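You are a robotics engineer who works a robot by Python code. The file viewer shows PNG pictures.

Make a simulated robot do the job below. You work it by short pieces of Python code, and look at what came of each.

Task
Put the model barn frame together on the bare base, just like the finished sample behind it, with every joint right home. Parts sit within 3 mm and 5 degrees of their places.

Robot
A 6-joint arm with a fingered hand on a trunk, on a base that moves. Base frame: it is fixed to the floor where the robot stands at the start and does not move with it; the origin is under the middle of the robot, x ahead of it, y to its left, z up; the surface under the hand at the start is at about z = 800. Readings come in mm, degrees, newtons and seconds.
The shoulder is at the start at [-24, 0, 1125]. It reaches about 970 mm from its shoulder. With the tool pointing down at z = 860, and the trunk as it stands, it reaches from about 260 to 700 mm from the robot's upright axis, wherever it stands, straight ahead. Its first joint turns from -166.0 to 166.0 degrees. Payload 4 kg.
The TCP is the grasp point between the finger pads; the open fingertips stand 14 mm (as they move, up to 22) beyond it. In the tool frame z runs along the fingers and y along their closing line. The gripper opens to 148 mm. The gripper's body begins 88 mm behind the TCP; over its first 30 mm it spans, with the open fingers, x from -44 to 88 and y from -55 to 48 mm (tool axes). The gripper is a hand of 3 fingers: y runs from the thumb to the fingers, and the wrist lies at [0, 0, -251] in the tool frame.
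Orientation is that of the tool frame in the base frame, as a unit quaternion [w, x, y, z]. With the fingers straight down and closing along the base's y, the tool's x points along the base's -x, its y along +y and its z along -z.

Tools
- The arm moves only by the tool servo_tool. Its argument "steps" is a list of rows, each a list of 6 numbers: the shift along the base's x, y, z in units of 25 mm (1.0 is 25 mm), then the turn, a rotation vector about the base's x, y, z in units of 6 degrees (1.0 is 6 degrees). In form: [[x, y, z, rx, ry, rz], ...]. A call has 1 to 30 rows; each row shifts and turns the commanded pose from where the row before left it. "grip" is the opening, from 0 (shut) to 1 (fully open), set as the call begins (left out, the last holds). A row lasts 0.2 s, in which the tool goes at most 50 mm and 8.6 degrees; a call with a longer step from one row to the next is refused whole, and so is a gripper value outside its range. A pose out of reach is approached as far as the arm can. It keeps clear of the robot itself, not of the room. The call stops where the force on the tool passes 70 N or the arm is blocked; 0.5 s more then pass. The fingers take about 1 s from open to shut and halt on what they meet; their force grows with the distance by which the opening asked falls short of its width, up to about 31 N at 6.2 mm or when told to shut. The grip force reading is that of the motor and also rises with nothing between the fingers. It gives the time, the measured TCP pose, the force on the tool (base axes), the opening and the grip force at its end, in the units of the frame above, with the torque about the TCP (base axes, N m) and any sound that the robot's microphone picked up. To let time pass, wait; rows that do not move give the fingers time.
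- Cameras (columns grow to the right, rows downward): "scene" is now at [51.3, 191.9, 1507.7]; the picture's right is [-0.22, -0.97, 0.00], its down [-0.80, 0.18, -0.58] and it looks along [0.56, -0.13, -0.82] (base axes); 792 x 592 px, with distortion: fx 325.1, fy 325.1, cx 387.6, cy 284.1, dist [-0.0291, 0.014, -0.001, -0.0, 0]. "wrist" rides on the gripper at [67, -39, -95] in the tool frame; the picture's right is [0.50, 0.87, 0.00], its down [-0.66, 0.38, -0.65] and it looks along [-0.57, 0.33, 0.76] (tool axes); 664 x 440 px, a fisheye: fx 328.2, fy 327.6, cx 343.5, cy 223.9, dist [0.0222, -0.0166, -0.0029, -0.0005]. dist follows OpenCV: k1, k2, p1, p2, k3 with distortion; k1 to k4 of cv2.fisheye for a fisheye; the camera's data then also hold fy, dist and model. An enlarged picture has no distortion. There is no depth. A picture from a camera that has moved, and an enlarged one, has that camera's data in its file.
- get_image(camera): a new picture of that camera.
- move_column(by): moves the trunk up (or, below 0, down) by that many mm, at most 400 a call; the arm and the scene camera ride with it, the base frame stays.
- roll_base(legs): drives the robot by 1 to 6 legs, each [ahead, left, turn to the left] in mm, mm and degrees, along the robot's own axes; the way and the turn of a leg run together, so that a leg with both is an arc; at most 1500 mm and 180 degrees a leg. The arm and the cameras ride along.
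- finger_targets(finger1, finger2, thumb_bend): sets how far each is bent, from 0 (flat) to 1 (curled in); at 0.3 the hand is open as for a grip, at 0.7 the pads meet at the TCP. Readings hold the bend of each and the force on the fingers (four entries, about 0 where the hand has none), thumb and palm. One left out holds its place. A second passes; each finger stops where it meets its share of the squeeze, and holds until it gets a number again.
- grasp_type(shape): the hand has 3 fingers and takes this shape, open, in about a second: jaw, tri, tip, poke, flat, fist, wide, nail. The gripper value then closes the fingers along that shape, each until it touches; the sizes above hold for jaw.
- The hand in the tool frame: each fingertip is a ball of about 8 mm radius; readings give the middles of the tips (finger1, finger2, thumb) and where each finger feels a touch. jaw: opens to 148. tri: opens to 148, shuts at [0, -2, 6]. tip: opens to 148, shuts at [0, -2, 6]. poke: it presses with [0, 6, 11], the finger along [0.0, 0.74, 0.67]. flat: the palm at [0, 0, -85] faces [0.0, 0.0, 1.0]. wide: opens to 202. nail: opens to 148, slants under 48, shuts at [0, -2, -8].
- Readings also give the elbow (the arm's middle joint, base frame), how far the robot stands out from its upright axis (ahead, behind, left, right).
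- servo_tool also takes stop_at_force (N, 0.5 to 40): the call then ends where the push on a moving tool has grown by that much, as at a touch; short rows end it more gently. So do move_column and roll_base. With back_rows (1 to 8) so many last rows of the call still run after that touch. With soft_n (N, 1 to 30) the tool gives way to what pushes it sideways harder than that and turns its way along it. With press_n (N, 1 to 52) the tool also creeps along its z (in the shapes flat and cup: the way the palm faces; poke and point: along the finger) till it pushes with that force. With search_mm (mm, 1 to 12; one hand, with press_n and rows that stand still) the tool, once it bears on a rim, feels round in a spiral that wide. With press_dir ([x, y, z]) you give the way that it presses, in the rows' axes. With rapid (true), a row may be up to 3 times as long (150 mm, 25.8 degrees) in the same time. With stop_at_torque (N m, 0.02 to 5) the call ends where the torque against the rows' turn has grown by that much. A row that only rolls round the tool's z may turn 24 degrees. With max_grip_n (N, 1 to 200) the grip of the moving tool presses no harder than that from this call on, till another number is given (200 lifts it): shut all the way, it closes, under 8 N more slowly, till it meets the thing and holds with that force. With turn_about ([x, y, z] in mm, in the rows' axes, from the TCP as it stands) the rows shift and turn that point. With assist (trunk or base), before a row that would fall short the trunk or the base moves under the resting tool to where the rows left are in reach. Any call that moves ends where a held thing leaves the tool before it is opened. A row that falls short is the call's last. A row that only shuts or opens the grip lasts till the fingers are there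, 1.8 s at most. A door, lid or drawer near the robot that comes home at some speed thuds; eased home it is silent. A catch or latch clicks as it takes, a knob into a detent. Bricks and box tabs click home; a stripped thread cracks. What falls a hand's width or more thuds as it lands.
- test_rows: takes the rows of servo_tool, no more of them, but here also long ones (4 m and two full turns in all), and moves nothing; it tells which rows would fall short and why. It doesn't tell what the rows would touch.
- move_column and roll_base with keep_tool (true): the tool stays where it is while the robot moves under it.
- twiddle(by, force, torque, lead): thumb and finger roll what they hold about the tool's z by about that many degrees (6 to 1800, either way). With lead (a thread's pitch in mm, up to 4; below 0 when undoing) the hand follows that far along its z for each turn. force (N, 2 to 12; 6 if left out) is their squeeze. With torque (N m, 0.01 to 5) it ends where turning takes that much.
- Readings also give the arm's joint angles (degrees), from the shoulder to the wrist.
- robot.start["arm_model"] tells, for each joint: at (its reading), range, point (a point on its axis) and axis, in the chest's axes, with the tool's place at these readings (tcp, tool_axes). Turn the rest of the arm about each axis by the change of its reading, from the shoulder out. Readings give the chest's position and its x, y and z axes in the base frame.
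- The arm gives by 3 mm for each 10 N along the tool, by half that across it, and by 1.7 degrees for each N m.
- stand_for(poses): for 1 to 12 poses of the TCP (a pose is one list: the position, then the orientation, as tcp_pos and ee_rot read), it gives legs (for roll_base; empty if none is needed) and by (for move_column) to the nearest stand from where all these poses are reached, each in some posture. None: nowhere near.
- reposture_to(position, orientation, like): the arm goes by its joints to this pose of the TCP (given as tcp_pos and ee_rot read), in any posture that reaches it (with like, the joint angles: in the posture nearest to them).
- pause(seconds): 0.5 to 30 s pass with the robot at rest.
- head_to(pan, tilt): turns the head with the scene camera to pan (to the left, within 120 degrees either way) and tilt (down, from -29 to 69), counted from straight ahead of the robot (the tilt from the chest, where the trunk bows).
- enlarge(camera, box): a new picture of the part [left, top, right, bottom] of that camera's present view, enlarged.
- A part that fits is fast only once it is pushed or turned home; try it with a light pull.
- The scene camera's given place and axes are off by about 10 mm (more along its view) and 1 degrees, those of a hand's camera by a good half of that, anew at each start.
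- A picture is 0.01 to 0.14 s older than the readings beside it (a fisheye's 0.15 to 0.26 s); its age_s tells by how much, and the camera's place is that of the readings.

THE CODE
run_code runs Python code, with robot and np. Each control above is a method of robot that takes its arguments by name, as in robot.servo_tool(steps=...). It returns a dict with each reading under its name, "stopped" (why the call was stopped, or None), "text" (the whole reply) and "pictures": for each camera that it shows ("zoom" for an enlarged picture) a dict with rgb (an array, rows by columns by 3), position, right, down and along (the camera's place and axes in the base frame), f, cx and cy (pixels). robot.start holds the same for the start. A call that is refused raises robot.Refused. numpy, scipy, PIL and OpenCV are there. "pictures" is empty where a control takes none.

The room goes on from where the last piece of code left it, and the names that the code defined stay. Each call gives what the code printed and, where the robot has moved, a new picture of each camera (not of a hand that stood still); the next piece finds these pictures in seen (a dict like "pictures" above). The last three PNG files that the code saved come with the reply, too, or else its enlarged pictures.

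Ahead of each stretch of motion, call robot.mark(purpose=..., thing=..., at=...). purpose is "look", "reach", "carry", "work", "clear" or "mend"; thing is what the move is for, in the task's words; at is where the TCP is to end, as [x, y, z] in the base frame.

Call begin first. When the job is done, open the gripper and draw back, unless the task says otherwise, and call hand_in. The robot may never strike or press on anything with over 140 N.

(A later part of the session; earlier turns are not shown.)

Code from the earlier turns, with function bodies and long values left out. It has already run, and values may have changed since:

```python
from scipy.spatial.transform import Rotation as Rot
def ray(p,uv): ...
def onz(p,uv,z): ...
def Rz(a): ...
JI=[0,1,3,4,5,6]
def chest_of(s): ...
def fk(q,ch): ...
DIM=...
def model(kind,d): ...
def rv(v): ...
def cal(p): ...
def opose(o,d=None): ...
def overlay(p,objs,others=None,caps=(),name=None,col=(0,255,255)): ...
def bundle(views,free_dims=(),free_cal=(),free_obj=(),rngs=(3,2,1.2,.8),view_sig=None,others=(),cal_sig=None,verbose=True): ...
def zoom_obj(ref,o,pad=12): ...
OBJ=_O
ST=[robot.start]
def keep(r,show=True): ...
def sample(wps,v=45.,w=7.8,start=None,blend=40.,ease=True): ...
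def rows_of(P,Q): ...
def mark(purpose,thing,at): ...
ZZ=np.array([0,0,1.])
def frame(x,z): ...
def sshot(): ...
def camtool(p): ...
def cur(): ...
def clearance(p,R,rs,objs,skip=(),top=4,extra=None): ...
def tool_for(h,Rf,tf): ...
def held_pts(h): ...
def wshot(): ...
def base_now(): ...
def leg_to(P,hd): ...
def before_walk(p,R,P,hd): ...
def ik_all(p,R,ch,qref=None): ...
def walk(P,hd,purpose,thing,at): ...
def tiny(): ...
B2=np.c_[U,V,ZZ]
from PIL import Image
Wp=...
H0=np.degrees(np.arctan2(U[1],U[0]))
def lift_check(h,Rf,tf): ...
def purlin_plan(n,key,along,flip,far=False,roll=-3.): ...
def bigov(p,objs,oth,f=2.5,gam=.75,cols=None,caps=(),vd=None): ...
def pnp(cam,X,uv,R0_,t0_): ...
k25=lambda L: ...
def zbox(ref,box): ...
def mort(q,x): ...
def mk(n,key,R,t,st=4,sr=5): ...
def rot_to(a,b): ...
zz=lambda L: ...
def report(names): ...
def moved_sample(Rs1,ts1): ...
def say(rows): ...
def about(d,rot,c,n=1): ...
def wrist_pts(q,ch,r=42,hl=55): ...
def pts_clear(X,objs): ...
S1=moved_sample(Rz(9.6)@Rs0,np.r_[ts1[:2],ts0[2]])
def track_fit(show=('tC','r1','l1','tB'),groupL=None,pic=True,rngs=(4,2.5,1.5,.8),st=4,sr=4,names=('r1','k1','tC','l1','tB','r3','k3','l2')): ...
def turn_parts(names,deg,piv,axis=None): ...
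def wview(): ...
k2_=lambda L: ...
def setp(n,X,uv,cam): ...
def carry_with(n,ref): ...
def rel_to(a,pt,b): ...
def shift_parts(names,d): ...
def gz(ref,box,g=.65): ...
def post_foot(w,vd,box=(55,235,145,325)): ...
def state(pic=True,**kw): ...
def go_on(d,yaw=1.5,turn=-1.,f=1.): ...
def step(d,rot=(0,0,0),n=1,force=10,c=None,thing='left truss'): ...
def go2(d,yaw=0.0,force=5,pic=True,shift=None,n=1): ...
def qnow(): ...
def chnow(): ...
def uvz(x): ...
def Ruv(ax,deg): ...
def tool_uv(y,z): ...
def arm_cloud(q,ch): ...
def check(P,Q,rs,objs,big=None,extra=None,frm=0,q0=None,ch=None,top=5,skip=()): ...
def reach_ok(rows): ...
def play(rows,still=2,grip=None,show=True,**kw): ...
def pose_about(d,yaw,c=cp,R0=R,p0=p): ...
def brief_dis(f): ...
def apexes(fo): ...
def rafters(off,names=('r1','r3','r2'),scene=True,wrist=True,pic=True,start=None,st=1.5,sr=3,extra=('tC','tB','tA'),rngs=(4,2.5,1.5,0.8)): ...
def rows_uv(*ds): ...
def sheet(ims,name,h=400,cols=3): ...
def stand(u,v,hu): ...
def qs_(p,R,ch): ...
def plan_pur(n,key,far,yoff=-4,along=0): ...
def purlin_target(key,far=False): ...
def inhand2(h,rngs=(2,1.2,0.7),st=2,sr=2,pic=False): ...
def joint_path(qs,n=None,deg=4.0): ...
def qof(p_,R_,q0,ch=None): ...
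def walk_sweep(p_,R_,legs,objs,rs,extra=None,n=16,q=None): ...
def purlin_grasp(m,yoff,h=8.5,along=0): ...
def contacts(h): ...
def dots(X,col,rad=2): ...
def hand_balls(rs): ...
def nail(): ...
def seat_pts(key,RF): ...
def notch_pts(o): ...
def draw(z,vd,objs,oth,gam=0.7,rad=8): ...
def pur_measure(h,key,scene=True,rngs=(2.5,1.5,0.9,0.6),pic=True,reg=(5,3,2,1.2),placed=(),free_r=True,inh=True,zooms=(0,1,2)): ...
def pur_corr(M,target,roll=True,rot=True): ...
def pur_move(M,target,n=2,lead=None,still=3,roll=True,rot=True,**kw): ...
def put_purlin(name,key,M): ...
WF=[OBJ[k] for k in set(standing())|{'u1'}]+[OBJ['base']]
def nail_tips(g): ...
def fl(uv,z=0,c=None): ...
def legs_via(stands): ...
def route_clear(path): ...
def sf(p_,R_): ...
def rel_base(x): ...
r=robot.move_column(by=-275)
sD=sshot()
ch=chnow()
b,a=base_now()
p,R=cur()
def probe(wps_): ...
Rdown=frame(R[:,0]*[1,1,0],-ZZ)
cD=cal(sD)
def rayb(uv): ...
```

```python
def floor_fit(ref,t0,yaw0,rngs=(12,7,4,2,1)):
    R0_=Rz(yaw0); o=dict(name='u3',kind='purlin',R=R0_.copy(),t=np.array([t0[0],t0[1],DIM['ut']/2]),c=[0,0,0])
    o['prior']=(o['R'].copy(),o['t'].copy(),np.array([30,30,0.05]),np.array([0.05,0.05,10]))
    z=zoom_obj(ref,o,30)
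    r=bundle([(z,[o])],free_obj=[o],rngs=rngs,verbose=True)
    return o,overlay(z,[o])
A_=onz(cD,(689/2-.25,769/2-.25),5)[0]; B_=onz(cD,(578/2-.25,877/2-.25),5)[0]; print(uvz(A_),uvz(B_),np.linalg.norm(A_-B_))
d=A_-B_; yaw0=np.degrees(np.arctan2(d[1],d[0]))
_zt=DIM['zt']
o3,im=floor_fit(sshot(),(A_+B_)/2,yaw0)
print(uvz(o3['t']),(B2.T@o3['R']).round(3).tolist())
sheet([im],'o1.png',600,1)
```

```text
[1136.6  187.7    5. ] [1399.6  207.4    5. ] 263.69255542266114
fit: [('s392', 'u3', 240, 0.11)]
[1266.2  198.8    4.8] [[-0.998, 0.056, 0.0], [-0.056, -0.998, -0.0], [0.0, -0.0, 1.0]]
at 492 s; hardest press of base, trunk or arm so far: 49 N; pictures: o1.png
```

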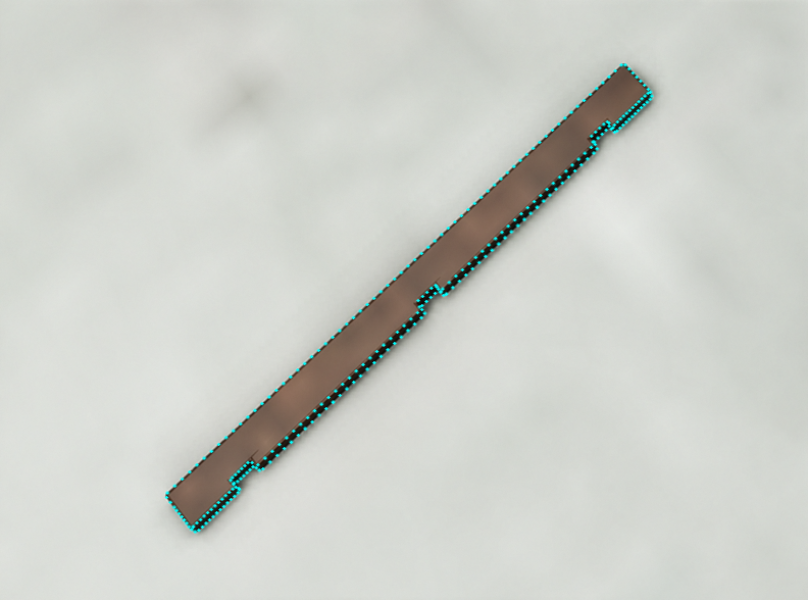

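```python
def nail_grasp(o,zt,hgt=7.5,x=0.5,y=-7.0):
    Rm=o['R']; xx=Rm[:,0]*[1,1,0]; xx/=np.linalg.norm(xx); yy=-Rm[:,1]*[1,1,0]; yy-=xx*(xx@yy); yy/=np.linalg.norm(yy)
    R_=np.c_[np.cross(yy,-ZZ),yy,-ZZ]
    C=np.r_[o['t'][:2],zt+hgt]
    return C-R_@np.array([x,y,-8.3]),R_
pg,Rg=nail_grasp(o3,0.0); print(uvz(pg))
for hu in (-120,-130,-140):
    out=[]
    for dist in (325,330,335,340,345,350,360,370):
        Pn=np.r_[pg[:2],0]-Rz(hu+H0)@np.array([dist,0,0.])
        pe,Re=before_walk(pg,Rg,Pn,hu+H0)
        qq=[q for q,m_ in ik_all(pe,Re,ch) if abs(q[4])<90]
        dv=Rz(a)@np.array([1.,0,0])
        Rm=fk((qnow()+np.array([0,-9,0,114,6,62,qq[0][6]]))/2,ch)[1]; Rm=frame(Rm[:,0]*[1,1,0],-ZZ)
        t=probe([(b+dv*480+ZZ*700,Rm),(b+dv*480+ZZ*350,Re),(pe+dv*50+ZZ*120,Re),(pe+ZZ*30,Re),(pe-ZZ*5,Re)])
        out.append((dist,t[:5] if t.startswith('every') else t[17:90],qq[0][JI].round(0).astype(int).tolist()))
    print(hu); [print('  ',x) for x in out]
```

```text
[1266.3  205.8   -0.8]
-120
   (325, " row 4, 5 (row 4: the arm would meet the robot's body; short by 17.0 mm a", [0, 114, 49, -2, 4, 148])
   (330, " row 4, 5 (row 4: the arm would meet the robot's body; short by 9.0 mm an", [0, 114, 47, -1, 5, 148])
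   (335, 'every', [0, 114, 46, -1, 6, 148])
   (340, 'every', [0, 114, 45, -1, 7, 148])
   (345, 'every', [0, 115, 43, -1, 8, 147])
   (350, 'every', [0, 115, 42, -1, 9, 147])
   (360, 'every', [0, 116, 38, -1, 11, 147])
   (370, 'every', [0, 117, 35, 0, 14, 147])
-130
   (325, " row 4, 5 (row 4: the arm would meet the robot's body; short by 23.0 mm a", [0, 114, 49, -2, 4, 138])
   (330, " row 4, 5 (row 4: the arm would meet the robot's body; short by 17.0 mm a", [0, 114, 47, -1, 5, 138])
   (335, " row 4, 5 (row 4: the arm would meet the robot's body; short by 7.0 mm an", [0, 114, 46, -1, 6, 138])
   (340, 'every', [0, 114, 45, -1, 7, 138])
   (345, 'every', [0, 115, 43, -1, 8, 137])
   (350, 'every', [0, 115, 42, -1, 9, 137])
   (360, 'every', [0, 116, 38, -1, 11, 137])
   (370, 'every', [0, 117, 35, 0, 14, 137])
-140
   (325, " row 4, 5 (row 4: the arm would meet the robot's body; short by 25.0 mm a", [0, 114, 49, -2, 4, 128])
   (330, " row 4, 5 (row 4: the arm would meet the robot's body; short by 21.0 mm a", [0, 114, 47, -1, 5, 128])
   (335, " row 4, 5 (row 4: the arm would meet the robot's body; short by 16.0 mm a", [0, 114, 46, -1, 6, 128])
   (340, " row 4, 5 (row 4: the arm would meet the robot's body; short by 6.0 mm an", [0, 114, 45, -1, 7, 128])
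   (345, 'every', [0, 115, 43, -1, 8, 127])
   (350, 'every', [0, 115, 42, -1, 9, 127])
   (360, 'every', [0, 116, 38, -1, 11, 127])
   (370, 'every', [0, 117, 35, 0, 14, 127])
at 492 s; hardest press of base, trunk or arm so far: 49 N; pictures: scene, wrist
```

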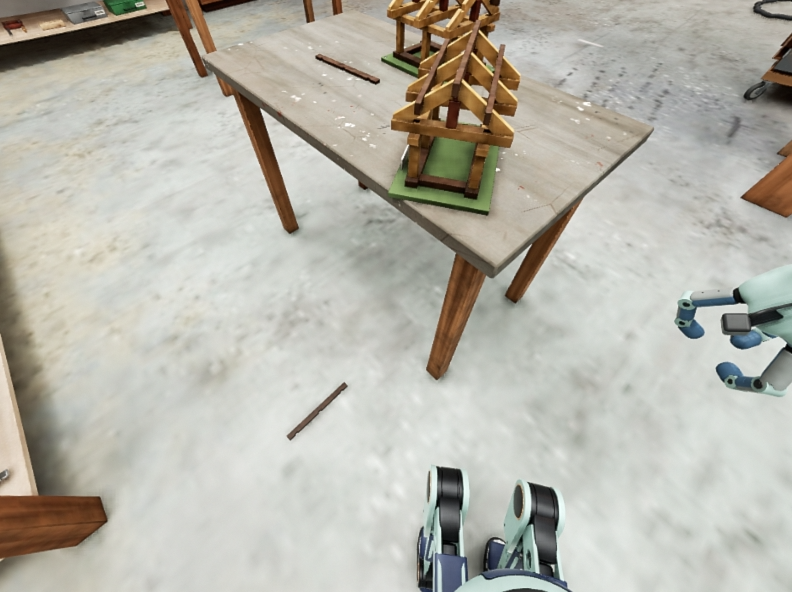

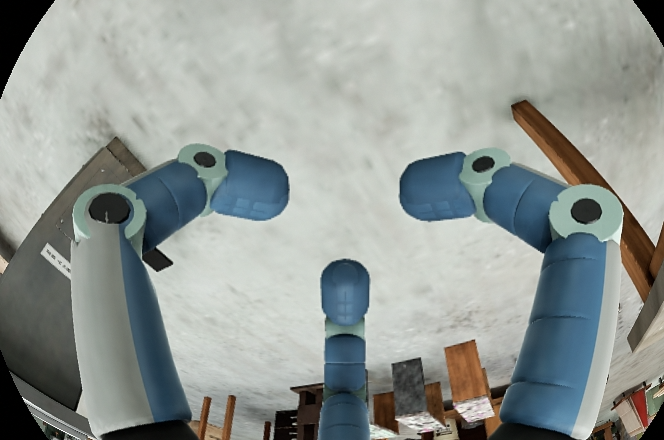

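```python
hu=-116
Pn=np.r_[pg[:2],0]-Rz(hu+H0)@np.array([354,0,0.]); print(uvz(Pn))
L=[leg_to(Pn,hu+H0)]; print(np.round(L))
p,R=cur()
dmin,path=walk_sweep(p,R,L,WF+S1,nail(),n=20,q=qnow()); route_clear(path)
if dmin>60:
    r=walk(Pn,hu+H0,'mend','fallen purlin',pg)
    print([l for l in r['text'].split('\n') if any(w_ in l for w_ in('leant','heard','bump'))], r['trunk travel left (down, up)'],r['chest position'],r['chest axes'])
    b,a=base_now(); print('dist',np.linalg.norm((pg-b)[:2]))
    o3b,im=floor_fit(sshot(),o3['t'],np.degrees(np.arctan2(o3['R'][1,0],o3['R'][0,0])))
    print(uvz(o3b['t']),(B2.T@o3b['R']).round(3).tolist())
    sheet([im],'o1.png',500,1)
```

```text
[1421.5  524.     0. ]
[[116. 363.  26.]]
 sweep [('Sbase', (151.9, 'f2d', 13)), ('SplateN', (165.6, 'f2m', 13)), ('SpurlinN', (169.3, 'wrist', 12)), ('SpurlinC', (170.0, 'wrist', 14))] end [1422.  524. -116.]
 axis to top 454 to legs [965, 520, 1579, 1291] to back bench 599 machine 784
stand (u,v) [1416.  510.] heading -100.4 stopped None t 495.5
[] [-2.0, 315.0] [1214.8, 938.3, 856.4] [[-0.1758, -0.9541, -0.2424], [0.9834, -0.1812, 0.0001], [-0.044, -0.2383, 0.9702]]
dist 339.2907777339447
fit: [('s393', 'u3', 247, 0.25)]
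[1264.5  198.5    4.8] [[-0.998, 0.057, -0.0], [-0.057, -0.998, -0.0], [-0.0, -0.0, 1.0]]
at 496 s; hardest press of base, trunk or arm so far: 49 N; pictures: scene, wrist, o1.png
```

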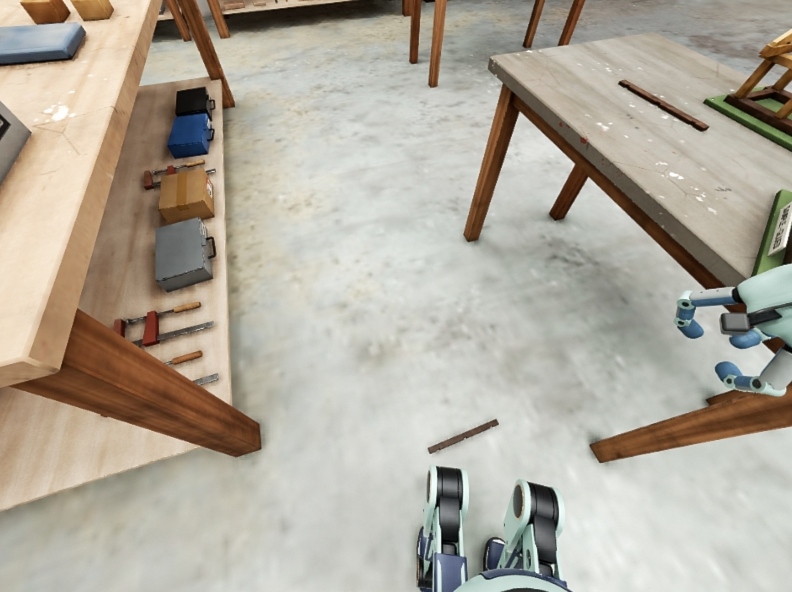

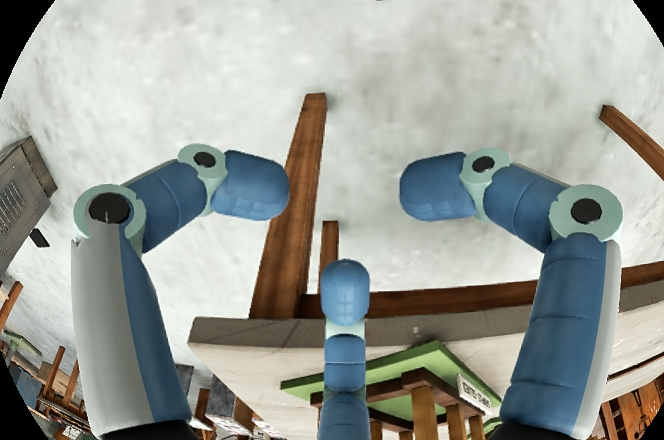

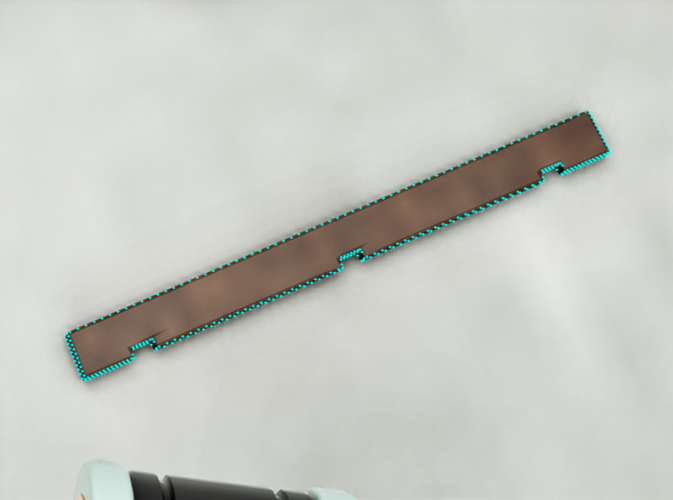

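```python
o3=o3b
pg,Rg=nail_grasp(o3,0.0); b,a=base_now(); ch=chnow(); p,R=cur()
dv=(pg-b)*[1,1,0]; print(np.linalg.norm(dv)); dv/=np.linalg.norm(dv)
qg=[q for q,m_ in ik_all(pg,Rg,ch) if abs(q[4])<90][0]; print(qg[JI].round(0))
Rm=fk((qnow()+np.array([0,-9,0,114,6,62,qg[6]]))/2,ch)[1]; Rm=frame(Rm[:,0]*[1,1,0],-ZZ)
for off_ in (0,-3,-6,-9,-12):
    pe=pg+dv*off_
    print(off_,probe([(b+dv*480+ZZ*700,Rm),(b+dv*480+ZZ*350,Rg),(pe+dv*50+ZZ*120,Rg),(pe+ZZ*30,Rg),(pe+ZZ*12,Rg),(pe-ZZ*5,Rg)])[:130])
```

```text
340.2552464837269
[ -1. 114.  44.  -1.   8. 152.]
0 every row is in reach
-3 every row is in reach
-6 every row is in reach
-9 every row is in reach
-12 every row is in reach
at 496 s; hardest press of base, trunk or arm so far: 49 N; pictures: scene, wrist
```

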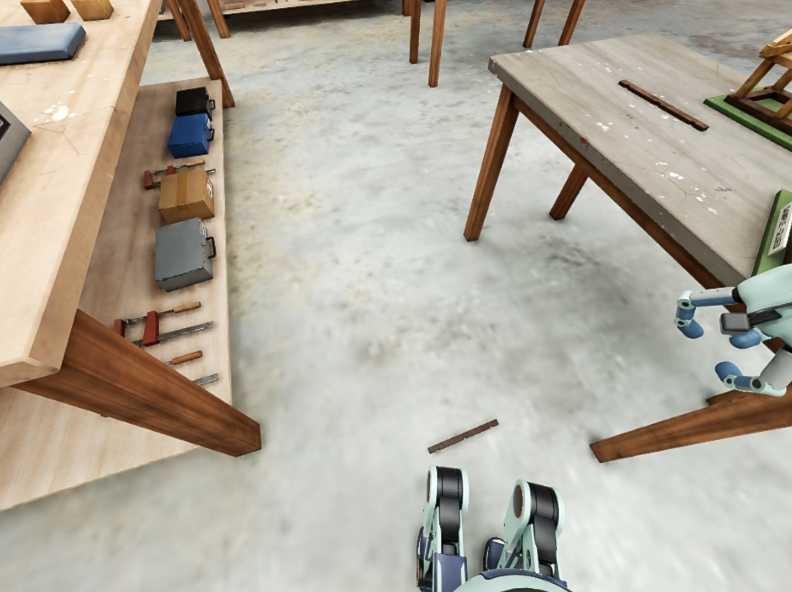

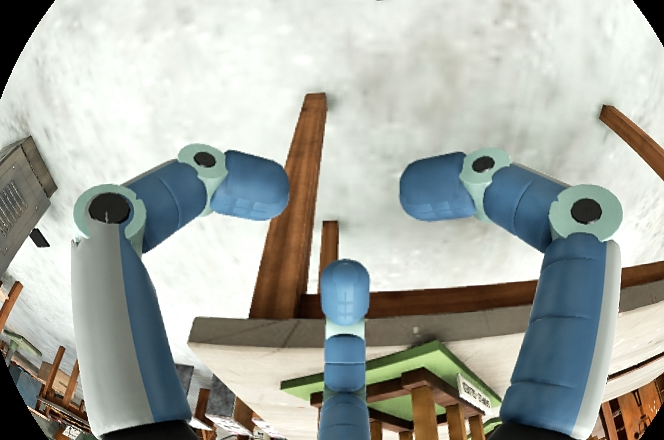

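```python
hov=pg+dv*16+ZZ*34
qh=qof(hov,Rg,qg); print(qh[JI].round(0))
q_s=qnow(); qsj=joint_path([q_s,qh],deg=8)[1:]
wps=[]
for i,q in enumerate(qsj):
    s_=(i+1)/len(qsj); q=q.copy(); q[0]=q_s[0]+(qh[0]-q_s[0])*min(1,s_*2.2); q[4]=q_s[4]+(qh[4]-q_s[4])*min(1,s_*2.2)
    q[6]=q_s[6]+(qh[6]-q_s[6])*min(1,s_*1.1)
    wps.append(fk(q,ch)[:2])
wps[-1]=(hov,Rg)
print([uvz(w_[0]).round(0).tolist() for w_ in wps[::3]])
P,Q=sample(wps,v=45,w=7.8,blend=25)
ov=[o for o in S1]
c=check(P,Q,nail(),ov,big=ov,skip=('table',)); rows=rows_of(P,Q); ok=reach_ok(rows)
Pu=P@B2; print('min u',Pu[:,0].min().round(0))
tiny()
```

```text
[ -1. 107.  54.  -2.   5. 153.]
[[1104.0, 254.0, 822.0], [1086.0, 172.0, 740.0], [1102.0, 92.0, 640.0], [1154.0, 26.0, 526.0], [1165.0, 17.0, 406.0], [1178.0, 40.0, 284.0], [1204.0, 89.0, 168.0], [1242.0, 162.0, 64.0]]
n 26 ikerr 0.00 q end [ -1. 107.  54.  -2.   5. 153.] min [ -1. -10.  54.  -2.   5. -24.] max [ 28. 107. 114.   7.  62. 153.] maxstep 9.8
 hand [('table', (-768.3, 'thtip', 25)), ('Sbase', (108.3, 'f2m', 4)), ('StieL', (147.4, 'wrist', 5)), ('SrafterL', (151.5, 'wrist', 5)), ('SpurlinF', (155.4, 'wrist', 4))]
 arm [('StieL', (139.7, 5)), ('SpurlinF', (151.8, 3))]
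 test_rows: every row is in reach
fingertips at the last pose, as now be
min u 1087.0
at 496 s; hardest press of base, trunk or arm so far: 49 N; pictures: scene, wrist, o1.png
```

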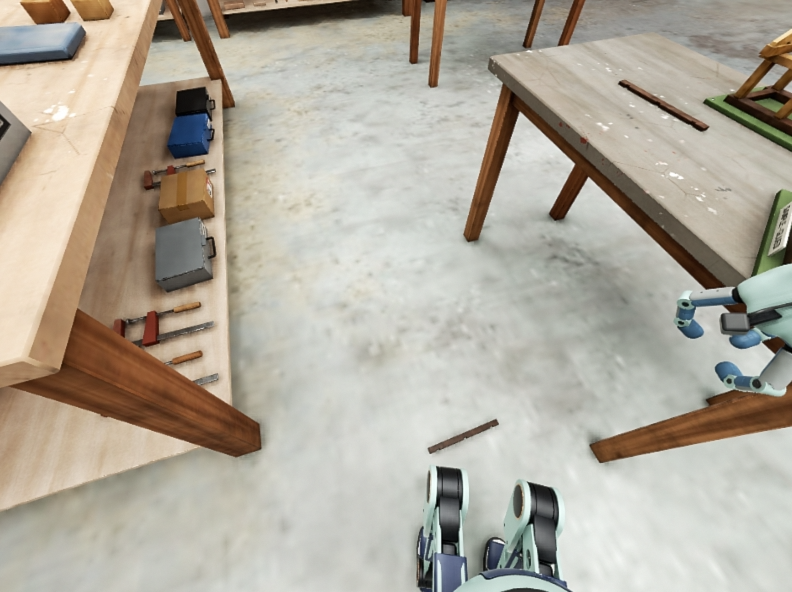

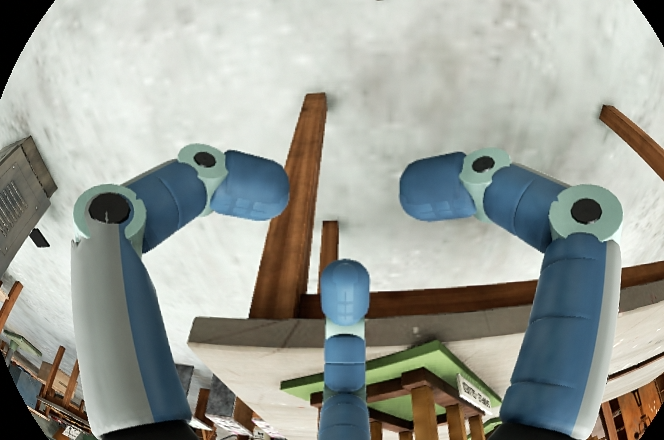

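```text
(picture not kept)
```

```python
hov=pg+dv*26+ZZ*38; wps[-1]=(hov,Rg); wps[-2]=(wps[-2][0]+dv*12+ZZ*6,wps[-2][1]); wps[-3]=(wps[-3][0]+dv*5,wps[-3][1])
P,Q=sample(wps,v=42,w=7.8,blend=25)
c=check(P,Q,nail(),ov,big=ov); rows=rows_of(P,Q)
if reach_ok(rows):
    mark('reach','fallen purlin',pg)
    r=play(rows,still=3,grip=0.26)
    print(r['trunk travel left (down, up)'],r['fingertips'],r['tcp_pos'])
def wrist_fit(o,st=(8,8,5),sr=(1,1,3),rngs=(8,5,3,1.5,0.8),pic=True):
    w=wshot(); p,R=camtool(w)
    g=dict(o); g['R']=o['R'].copy(); g['t']=o['t'].copy(); g['c']=[0,0,0]; g.pop('xyw',None)
    g['prior']=(g['R'].copy(),g['t'].copy(),np.array(st,float),np.array(sr,float))
    z=zoom_obj(w,g,25); vs=[(w,[g])]+([(z,[g])] if z is not None else [])
    bundle(vs,free_obj=[g],rngs=rngs,verbose=True)
    g['Rt']=R.T@g['R']; g['tt']=(g['t']-p)@R; g['zt']=g['t'][2]-DIM['ut']/2
    T=np.array(ST[0]['fingertips'],float)
    print('bar',uvz(g['t']),'in tool',g['tt'].round(1),'axis',g['Rt'][:,0].round(3),'roll %.1f'%np.degrees(np.arctan2(-g['Rt'][2,1],-g['Rt'][1,1])),'tips in bar',((T-g['tt'])@g['Rt']).round(1).tolist())
    if pic: sheet([overlay(w,[g],caps=w['caps'])],'o1.png',500,1)
    return g
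g3=wrist_fit(o3)
```

```text
n 27 ikerr 0.00 q end [ -1. 106.  53.  -2.   6. 152.] min [ -1. -10.  53.  -2.   6. -24.] max [ 28. 106. 114.   7.  62. 152.] maxstep 9.1
 hand [('table', (-764.3, 'thtip', 26)), ('Sbase', (108.0, 'f2m', 4)), ('StieL', (147.1, 'wrist', 5)), ('SrafterL', (150.9, 'wrist', 5)), ('SpurlinF', (154.9, 'wrist', 4))]
 arm [('StieL', (139.1, 5)), ('SpurlinF', (147.2, 4))]
 test_rows: every row is in reach
fingertips at the last pose, as now be
  at [1251.   183.4   42. ] F [-0.1 -0.1 -0.2] ff [0.0, 0.1, 0.1, 0.0, 0.1, 0.0] q [ -1. 106.  54.  -4.   6. 155.]
[-2.0, 315.0] [[24.9, 11.7, -7.8], [-24.1, 12.9, -7.4], [0.0, -28.1, -8.2]] [1146.5, 536.7, 39.8]
fit: [('w394', 'u3', 149, 0.12), ('w394', 'u3', 177, 0.1)]
bar [1263.4  193.5    7.5] in tool [-13.1   9.4  34.4] axis [ 1.  0. -0.] roll 0.0 tips in bar [[38.0, -2.2, 42.2], [-11.0, -3.5, 41.8], [13.1, 37.5, 42.6]]
at 501 s; hardest press of base, trunk or arm so far: 49 N; pictures: scene, wrist, o1.png
```

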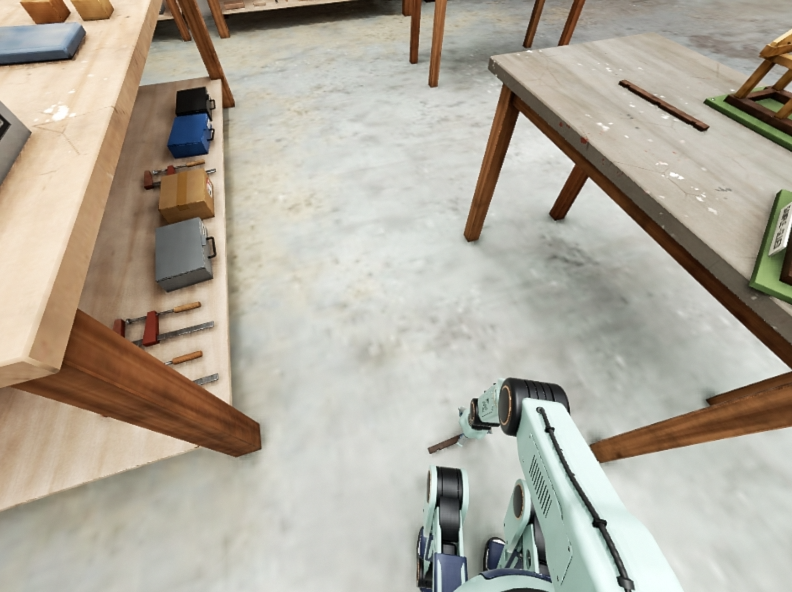

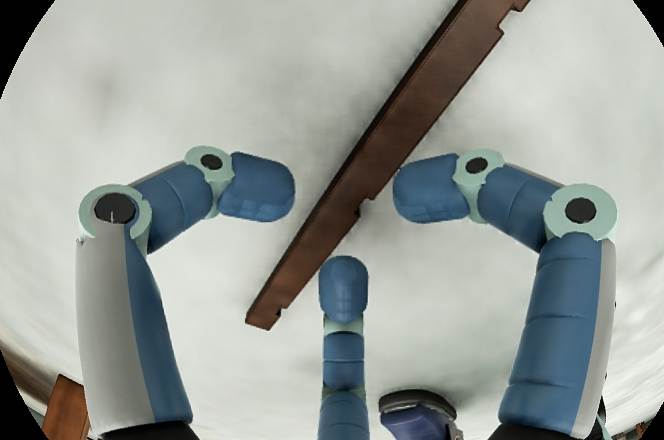

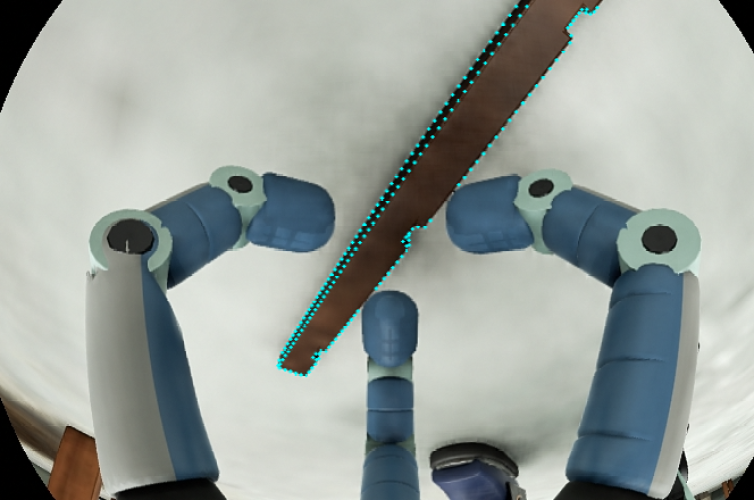

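```python
def to_bar(g,tgt,n=3,rot=True,lead=None,**kw):
    p,R=cur()
    Rwant=g['R']@np.diag([1.,-1,-1]) if (g['Rt'][0,0]>0) else g['R']@np.diag([-1.,-1,1])
    rv_=np.degrees(Rot.from_matrix(Rwant@R.T).as_rotvec())*(1 if rot else 0)
    Rn2=rv(rv_)@R
    d=(p+R@g['tt'])-Rn2@np.array(tgt,float)-p
    print(' move',uvz(d),'turn',uvz(rv_))
    if lead:
        rows=about(np.r_[d[:2],d[2]*lead],rv_,p,2)+[[0,0,d[2]*(1-lead)/25/n,0,0,0]]*n
    else: rows=about(d,rv_,p,n)
    if not reach_ok(rows): return None
    return play(rows,still=3,**kw)
r=to_bar(g3,(0.5,-7.8,7.0),n=1,lead=0.7,rot=False)
if r: g3=wrist_fit(g3,st=(4,4,4),rngs=(5,3,1.5,0.8))
```

```text
move [ 12.5  18.  -27.4] turn [0. 0. 0.]
 test_rows: every row is in reach
fingertips at the last pose, as now be
  at [1263.7  201.5   11.8] F [ 0.2 -0.1 -0.1] ff [0.0, 0.0, 0.0, 0.0, 0.0, 0.1] q [ -1. 112.  48.  -5.   6. 156.]
fit: [('w395', 'u3', 121, 0.08), ('w395', 'u3', 151, 0.11)]
bar [1264.2  192.8    6.7] in tool [-0.  -8.7  5. ] axis [ 1.    0.   -0.01] roll -1.6 tips in bar [[25.0, -20.8, 12.1], [-24.0, -22.0, 12.0], [0.1, 19.0, 13.7]]
at 503 s; hardest press of base, trunk or arm so far: 49 N; pictures: scene, wrist, o1.png
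```

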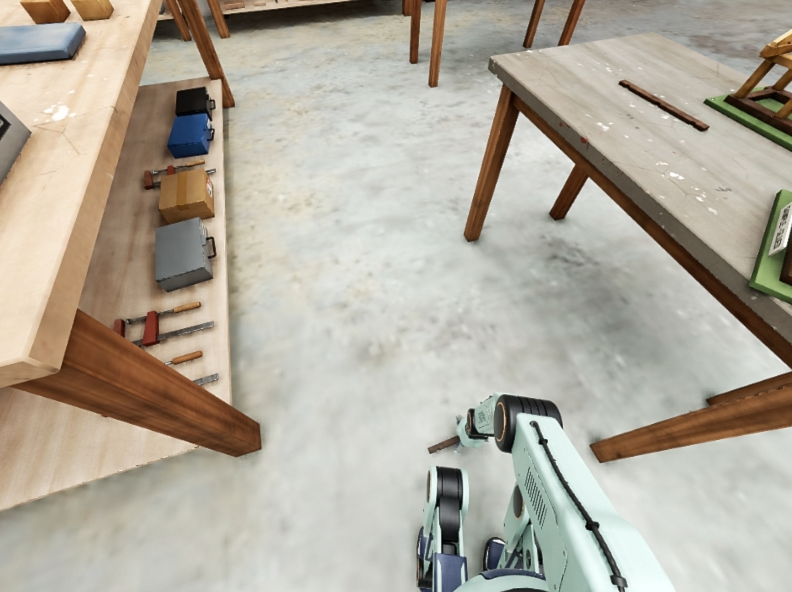

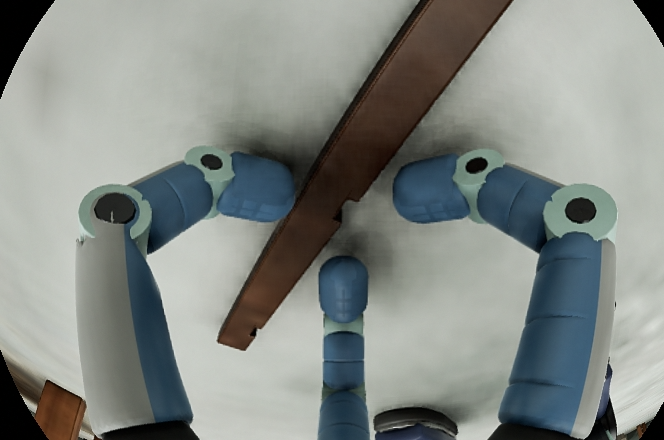

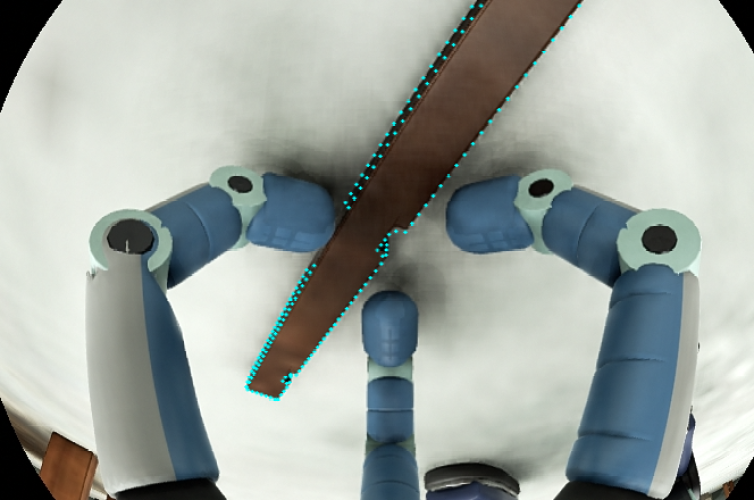

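```python
p,R=cur(); dy=(R@np.array([-0.5,-1.1,0]))@B2
rows=rows_uv((dy[0],dy[1],-3.5),(0,0,-2.5),(0,0,-1.8),(0,0,-1.5),(0,0,-1.2),(0,0,-1.0))
if reach_ok(rows):
    r=play(rows,still=2,stop_at_force=2.0); print(r.get('touch'))
    g3=wrist_fit(g3,st=(3,3,3),rngs=(4,2.5,1.5,0.8))
```

```text
test_rows: every row is in reach
fingertips at the last pose, as now be
  STOPPED stopped in row 7: the force on the tool changed by as much as was asked; the commanded pose now lies on the row's line, as far along as the tool got
  at [1263.6  198.3   -0.3] F [ 1.  -0.3  1.2] ff [0.0, 0.1, 0.0, 0.0, 0.3, 0.0] q [ -1. 115.  42.  -4.   9. 154.]
[None, None, [-0.2, -26.6, -0.1]]
fit: [('w396', 'u3', 129, 0.05), ('w396', 'u3', 138, 0.08)]
bar [1263.4  192.4    5.1] in tool [ 0.5 -5.8 -5.4] axis [1. 0. 0.] roll -0.2 tips in bar [[24.4, -17.5, 2.4], [-24.0, -19.3, 2.4], [-0.5, 20.9, 2.7]]
at 505 s; hardest press of base, trunk or arm so far: 49 N; pictures: scene, wrist, o1.png
```

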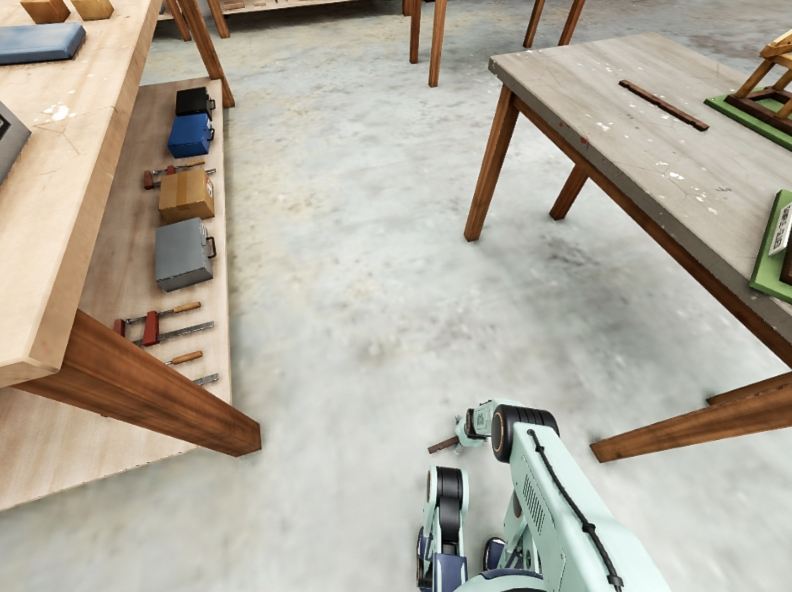

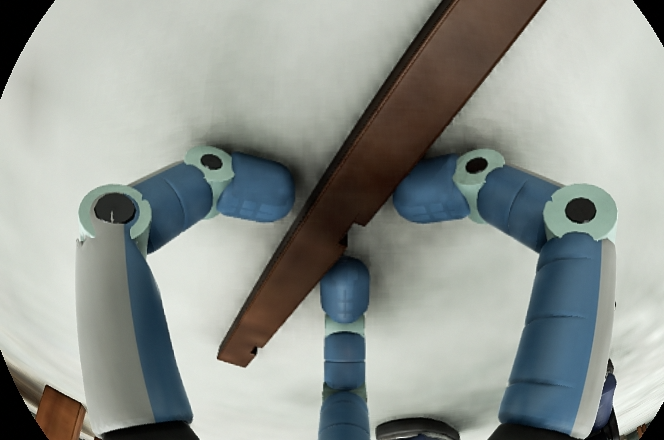

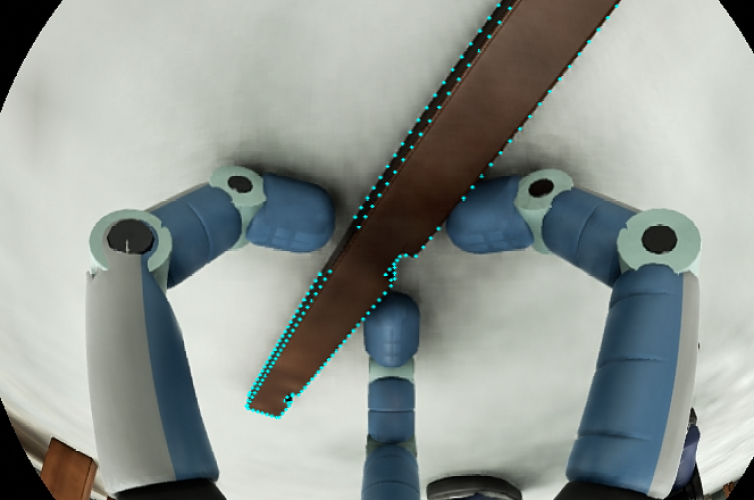

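```python
r=robot.servo_tool(steps=[[0.]*6]*5,grip=0,max_grip_n=6,press_n=3); keep(r,False)
print(r['stopped'],r['grip_width'],r['finger_force'],r['force'],[l for l in r['text'].split('\n') if any(w_ in l for w_ in('leant','heard','short'))])
h=dict(g3); h['tt']=np.array([0.5,-7.3,-6.4])
h=inhand2(h,pic=True); contacts(h)
```

```text
None 25.0 5.6 [0.1, -0.5, 3.0] []
fit: [('w397', 'u3', 148, 0.06), ('w397', 'u3', 117, 0.03)]
t 506.3 in hand [ 1.01 -7.7  -6.56] roll -0.0 axis [ 1. -0.  0.] ff [3.3, 4.0, 0.0, 0.0, 9.4, 0.0] touch [[13.5, 3.2, -6.3], [-13.1, 2.7, -5.7], [0.1, -17.9, -7.3]]
tips in bar frame [[14.5, -17.8, 3.5], [-15.2, -17.1, 1.4], [-1.2, 14.3, 2.3]] touch [[12.5, -10.9, -0.2], [-14.1, -10.4, -0.9], [-0.9, 10.2, 0.7]]
at 506 s; hardest press of base, trunk or arm so far: 49 N; pictures: scene, wrist, o1.png
```

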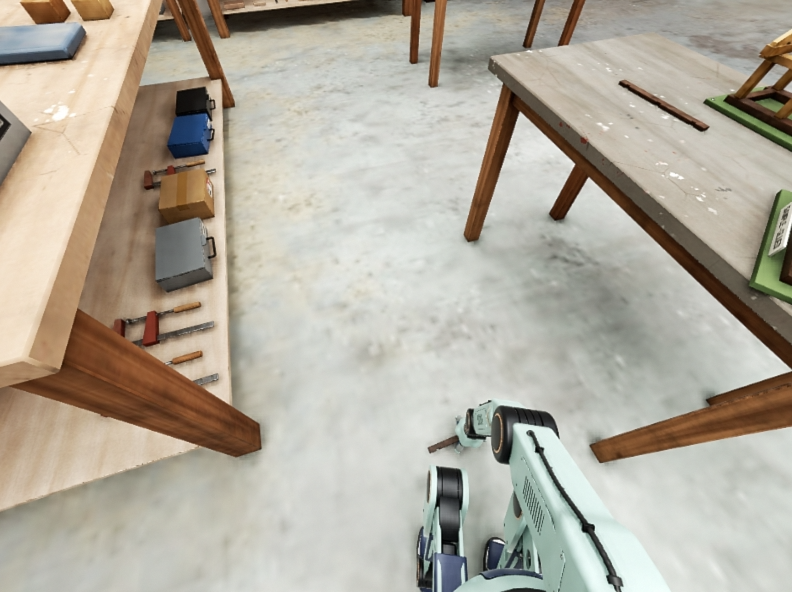

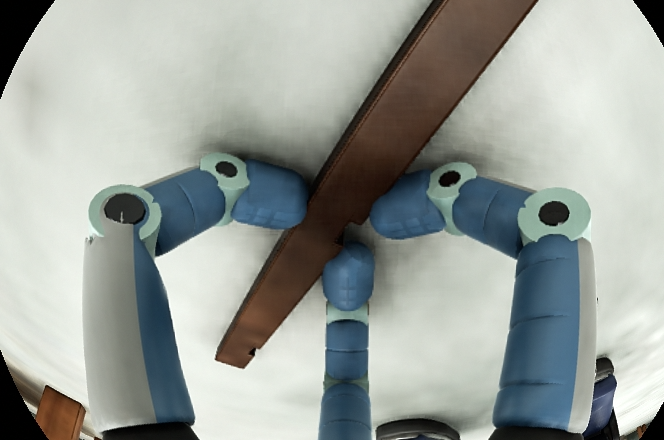

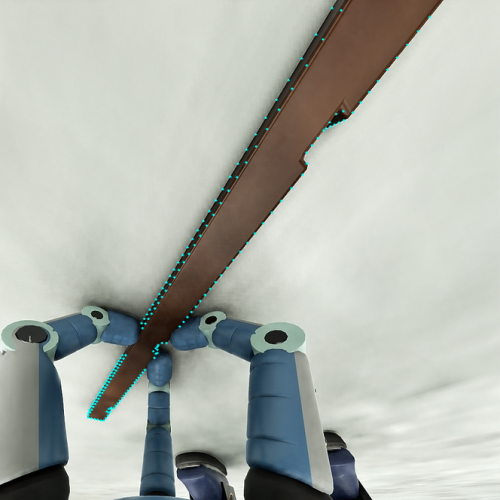

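```python
SF=(1040,-420,145)
PF=Wp(SF[0],SF[1],0); hdF=SF[2]+H0-360
RqC,tqC=purlin_target('purlinC',far=True)
h0=dict(h); h0['tt']=np.array([1.0,-7.85,-6.0]); h0['Rt']=rv([-2.3,0,0])@np.diag([1.,-1,-1]) 
print('roll check',np.degrees(np.arctan2(-h0['Rt'][2,1],-h0['Rt'][1,1])))
pp,Rp=tool_for(h0,RqC,tqC); print('ridge tool',uvz(pp),(B2.T@Rp).round(2).tolist(),clearance(pp,Rp,nail(),WF,top=5))
# chest when standing
chS=chest_of(robot.start) if 'chest position' in robot.start else None
def stand_up(u,v,hu):
    c0_,R0_=chS; Rr=Rz(hu+H0-0.1); return Wp(u,v,0)+Rr@(c0_-np.array([1.5,-1.4,0])),Rr@R0_
chF=stand_up(*SF)
print('ridge',qs_(pp,Rp,chF))
RqF,tqF=purlin_target('purlinF',far=True); pf,Rf=tool_for(h0,RqF,tqF); print('far',qs_(pf,Rf,chF),clearance(pf,Rf,nail(),WF,top=5))
o2=dict(OBJ['u2']); o2['R'],o2['t']=opose(OBJ['u2']); pg2,Rg2=nail_grasp(o2,DIM['zt']); print('pick u2',qs_(pg2,Rg2,chF))
phF=pp+B2@np.array([25,0,75.])
pa,Ra=before_walk(phF,Rp,PF,hdF); pa_low=pa-ZZ*275; ch=chnow()
print('low',uvz(pa_low),qs_(pa_low,Ra,ch))
```

```text
roll check -2.3000000000000003
ridge tool [ 396.7 -138.1 1000.7] [[-0.0, -0.04, -1.0], [1.0, -0.0, -0.0], [0.0, -1.0, 0.04]] [('k3', (-0.8, 'f1tip')), ('r3', (3.7, 'f1tip')), ('tB', (16.0, 'palm')), ('l1', (40.5, 'f2p')), ('pD', (41.9, 'f1p'))]
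ridge [([1, 50, 99, -38, -73, -166], 6), ([1, 50, 99, 142, 73, 14], 21)]
far [([4, 52, 106, -40, -82, -170], 1), ([4, 52, 106, 140, 82, 10], 23)] [('r3', (3.0, 'thtip')), ('tB', (7.5, 'f1tip')), ('l1', (8.2, 'f1m')), ('pD', (16.0, 'f1tip')), ('tA', (36.9, 'f2m'))]
pick u2 [([-19, 38, 114, -7, 21, 165], 6), ([-19, 38, 114, 173, -21, -15], -9)]
low [1221.3 -140.8  800.7] [([2, 31, 109, -39, -72, -164], 8), ([2, 31, 109, 141, 72, 16], 23)]
at 506 s; hardest press of base, trunk or arm so far: 49 N; pictures: none, as the robot has not moved
```

```python
E_,S_=model('king',DIM)[:2]
X=np.unique(E_.reshape(-1,3).round(1),axis=0); print(X)
print((B2.T@OBJ['k3']['R']).round(2),uvz(OBJ['k3']['t']))
h0['Rt']=rv([2.3,0,0])@np.diag([1.,-1,-1])
pp,Rp=tool_for(h0,RqC,tqC)
for dz in (8,6,4,2,0): print(dz,clearance(pp+ZZ*dz,Rp,nail(),WF,top=3))
```

```text
[[-12.8  -4.5  -4.5]
 [-12.8  -4.5   4.5]
 [-12.8   4.5  -4.5]
 [-12.8   4.5   4.5]
 [  0.   -8.7  -8.7]
 [  0.   -8.7   8.7]
 [  0.   -4.5  -4.5]
 [  0.   -4.5   4.5]
 [  0.    4.5  -4.5]
 [  0.    4.5   4.5]
 [  0.    8.7  -8.7]
 [  0.    8.7   8.7]
 [ 43.8  -8.7  -8.7]
 [ 43.8  -8.7  -3.5]
 [ 43.8  -8.7   3.5]
 [ 43.8  -8.7   8.7]
 [ 43.8   8.7  -8.7]
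 [ 43.8   8.7  -3.5]
 [ 43.8   8.7   3.5]
 [ 43.8   8.7   8.7]
 [ 51.7  -8.7  -3.5]
 [ 51.7  -8.7   3.5]
 [ 51.7   8.7  -3.5]
 [ 51.7   8.7   3.5]]
[[ 0. -0. -1.]
 [ 0.  1. -0.]
 [ 1.  0.  0.]] [ 403.3 -137.   938.6]
8 [('k3', (2.1, 'f1tip')), ('r3', (3.5, 'f2tip')), ('tB', (33.2, 'palm'))]
6 [('k3', (0.8, 'f1tip')), ('r3', (3.5, 'f2tip')), ('tB', (31.3, 'palm'))]
4 [('k3', (-0.1, 'f1tip')), ('r3', (3.5, 'f2tip')), ('tB', (29.4, 'palm'))]
2 [('k3', (-0.7, 'f1tip')), ('r3', (3.5, 'f2tip')), ('tB', (27.5, 'palm'))]
0 [('k3', (-0.7, 'f1tip')), ('r3', (3.6, 'f1tip')), ('tB', (25.5, 'palm'))]
at 506 s; hardest press of base, trunk or arm so far: 49 N; pictures: none, as the robot has not moved
```

```python
phF=pp+B2@np.array([25,0,75.])
pa,Ra=before_walk(phF,Rp,PF,hdF); pa_low=pa-ZZ*275; ch=chnow(); p,R=cur()
q_a=[q for q,m_ in ik_all(pa_low,Ra,ch) if q[5]>0][0]
lift=[list(x/25)+[0,0,0] for x in (ZZ*6,ZZ*8+dv*3,ZZ*10+dv*10,ZZ*16+dv*22)]
ps=p+ZZ*40+dv*35; q_s=qof(ps,R,qnow()); print(q_s[JI].round(0),q_a[JI].round(0))
wps=[]
for s_ in np.linspace(0,1,15)[1:]:
    q=q_s+(q_a-q_s)*s_
    t_=np.clip((s_-0.2)/0.8,0,1); t_=t_*t_*(3-2*t_)*0.5+t_*0.5
    q[4]=q_s[4]+(q_a[4]-q_s[4])*t_; q[6]=q_s[6]+(q_a[6]-q_s[6])*t_
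    wps.append(fk(q,ch)[:2])
wps[-1]=(pa_low,Ra)
for w_ in wps: print(uvz(w_[0]).round(0),(B2.T@w_[1])[:,2].round(2),(B2.T@w_[1])[:,0].round(2))
P,Q=sample(wps,v=38,w=6.5,blend=25,start=(ps,R))
XH=held_pts(h)
c=check(P,Q,nail(),S1,big=S1,extra=XH,q0=q_s); rows=list(rows_of(P,Q)); ok=reach_ok(lift+rows)
b,a=base_now()
Xs=np.concatenate([P[i]+XH@Q[i].as_matrix().T for i in range(len(P))]); print('bar to axis',np.linalg.norm((Xs-b)[:,:2],axis=1).min().round(0),'min u',(Xs@B2)[:,0].min().round(0),'max u',(Xs@B2)[:,0].max().round(0),'min z',Xs[:,2].min().round(0))
if ok:
    mark('carry','fallen purlin',pp)
    r=play(lift,still=2); h1=inhand2(h); contacts(h1)
tiny()
```

```text
[ -1. 107.  50.  -4.   9. 155.] [  2.  29. 110. 139.  66.  18.]
[1237.  154.   72.] [ 0.01  0.05 -1.  ] [-1.   -0.05 -0.01]
[1228.  144.  107.] [ 0.02  0.09 -1.  ] [-1.   -0.05 -0.03]
[1222.  136.  145.] [ 0.05  0.14 -0.99] [-1.   -0.04 -0.05]
[1230.  125.  185.] [ 0.12  0.15 -0.98] [-0.99 -0.03 -0.13]
[1247.  107.  228.] [ 0.23  0.13 -0.97] [-0.97 -0.03 -0.23]
[1270.   81.  274.] [ 0.35  0.06 -0.94] [-0.94 -0.04 -0.35]
[1292.   46.  327.] [ 0.46 -0.06 -0.89] [-0.89 -0.08 -0.45]
[1308.    2.  386.] [ 0.54 -0.22 -0.81] [-0.84 -0.15 -0.52]
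[1314.  -44.  451.] [ 0.57 -0.41 -0.71] [-0.82 -0.24 -0.52]
[1307.  -88.  521.] [ 0.54 -0.6  -0.59] [-0.84 -0.3  -0.46]
[1288. -122.  594.] [ 0.46 -0.77 -0.45] [-0.88 -0.33 -0.35]
[1263. -142.  666.] [ 0.35 -0.89 -0.3 ] [-0.93 -0.29 -0.22]
[1239. -147.  736.] [ 0.23 -0.96 -0.16] [-0.97 -0.22 -0.1 ]
[1221. -140.  800.] [ 0.14 -0.99 -0.04] [-0.99 -0.14  0.  ]
n 26 ikerr 0.00 q end [  2.  29. 110. 139.  66.  18.] min [-1. 29. 50. -4.  9. 18.] max [  2. 107. 110. 139.  66. 155.] maxstep 8.7
 hand [('table', (-762.7, 'f2d', 0)), ('SpostFL', (269.3, 'wrist', 24))]
 arm [('Sbase', (216.4, 23))]
 test_rows: every row is in reach
fingertips at the last pose, as now be
bar to axis 335.0 min u 1085.0 max u 1422.0 min z 40.0
  at [1248.2  164.    37.2] F [0.2 0.  0.2] ff [2.8, 3.1, 0.0, 0.0, 5.8, 0.0] q [ -1. 108.  48.  -3.  10. 154.]
fit: [('w398', 'u3', 137, 0.08), ('w398', 'u3', 110, 0.04)]
t 507.6 in hand [ 1.04 -7.61 -6.33] roll -0.7 axis [ 1.   -0.    0.02] ff [2.8, 3.1, 0.0, 0.0, 5.8, 0.0] touch [[12.2, 2.9, -6.0], [-14.1, 3.4, -8.0], [1.0, -17.0, -7.6]]
tips in bar frame [[13.0, -17.1, 4.2], [-15.2, -17.0, 1.1], [-1.5, 14.4, 1.4]] touch [[11.1, -10.5, -0.2], [-15.2, -11.0, 1.2], [-0.1, 9.4, 1.4]]
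at 508 s; hardest press of base, trunk or arm so far: 49 N; pictures: scene, wrist, o1.png
```

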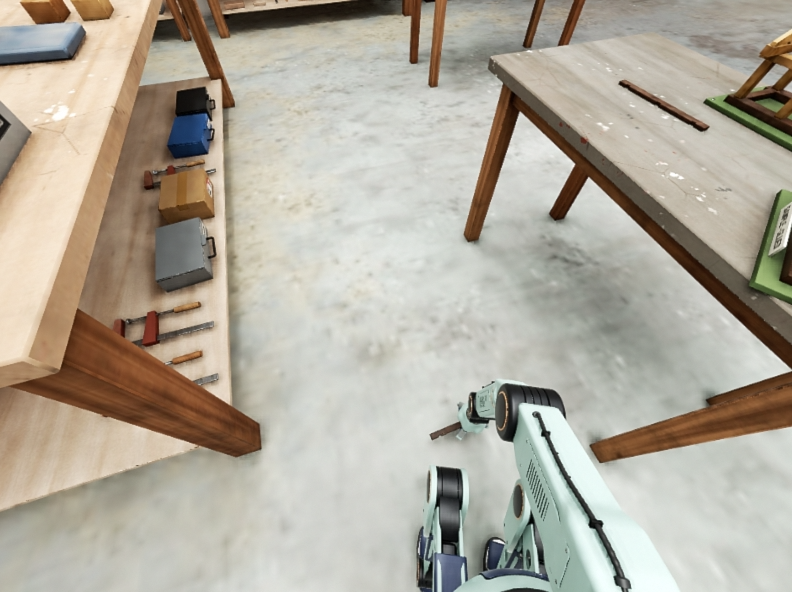

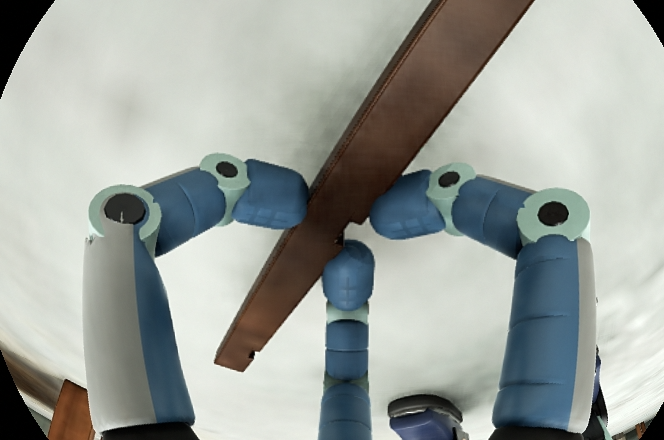

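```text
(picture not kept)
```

```python
if reach_ok(rows):
    r=play(rows,still=2); h1=inhand2(h1); contacts(h1)
    if not r['stopped'] and ST[0]['finger forces'][4]>3:
        r=robot.move_column(by=275); keep(r,False)
        print(r['stopped'],uvz(cur()[0]),np.array(r['joint angles'])[JI].round(0),r['trunk travel left (down, up)'],r['chest position'])
        h1=inhand2(h1)
tiny()
```

```text
test_rows: every row is in reach
fingertips at the last pose, as now be
  at [1222.  -139.   801.4] F [-0.3  0.3 -0.1] ff [3.4, 4.3, 0.0, 0.1, 7.1, 0.0] q [  2.  29. 110. 139.  67.  18.]
fit: [('w399', 'u3', 156, 0.07), ('w399', 'u3', 120, 0.04)]
t 513.1 in hand [ 1.12 -7.86 -5.99] roll 0.9 axis [1.   0.01 0.04] ff [3.4, 4.3, 0.0, 0.1, 7.1, 0.0] touch [[12.2, 3.0, -6.5], [-13.2, 2.6, -7.0], [-0.8, -17.2, -7.6]]
tips in bar frame [[12.6, -16.6, 3.9], [-15.7, -17.7, 2.7], [-1.6, 16.2, 1.6]] touch [[11.1, -10.8, 1.1], [-14.3, -10.5, 0.6], [-2.0, 9.4, 1.4]]
None [1222.  -138.3 1074.5] [  2.  36. 107. 138.  66.  19.] [-277.0, 40.0] [1218.0, 951.1, 1129.7]
fit: [('w400', 'u3', 153, 0.09), ('w400', 'u3', 122, 0.05)]
t 517.0 in hand [ 1.15 -8.   -5.94] roll 2.0 axis [ 1.   -0.    0.06] ff [3.8, 4.1, 0.0, 0.0, 7.3, 0.1] touch [[13.0, 1.7, -5.9], [-13.8, 2.5, -7.5], [0.9, -17.2, -8.0]]
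at 517 s; hardest press of base, trunk or arm so far: 49 N; pictures: scene, wrist, o1.png
```

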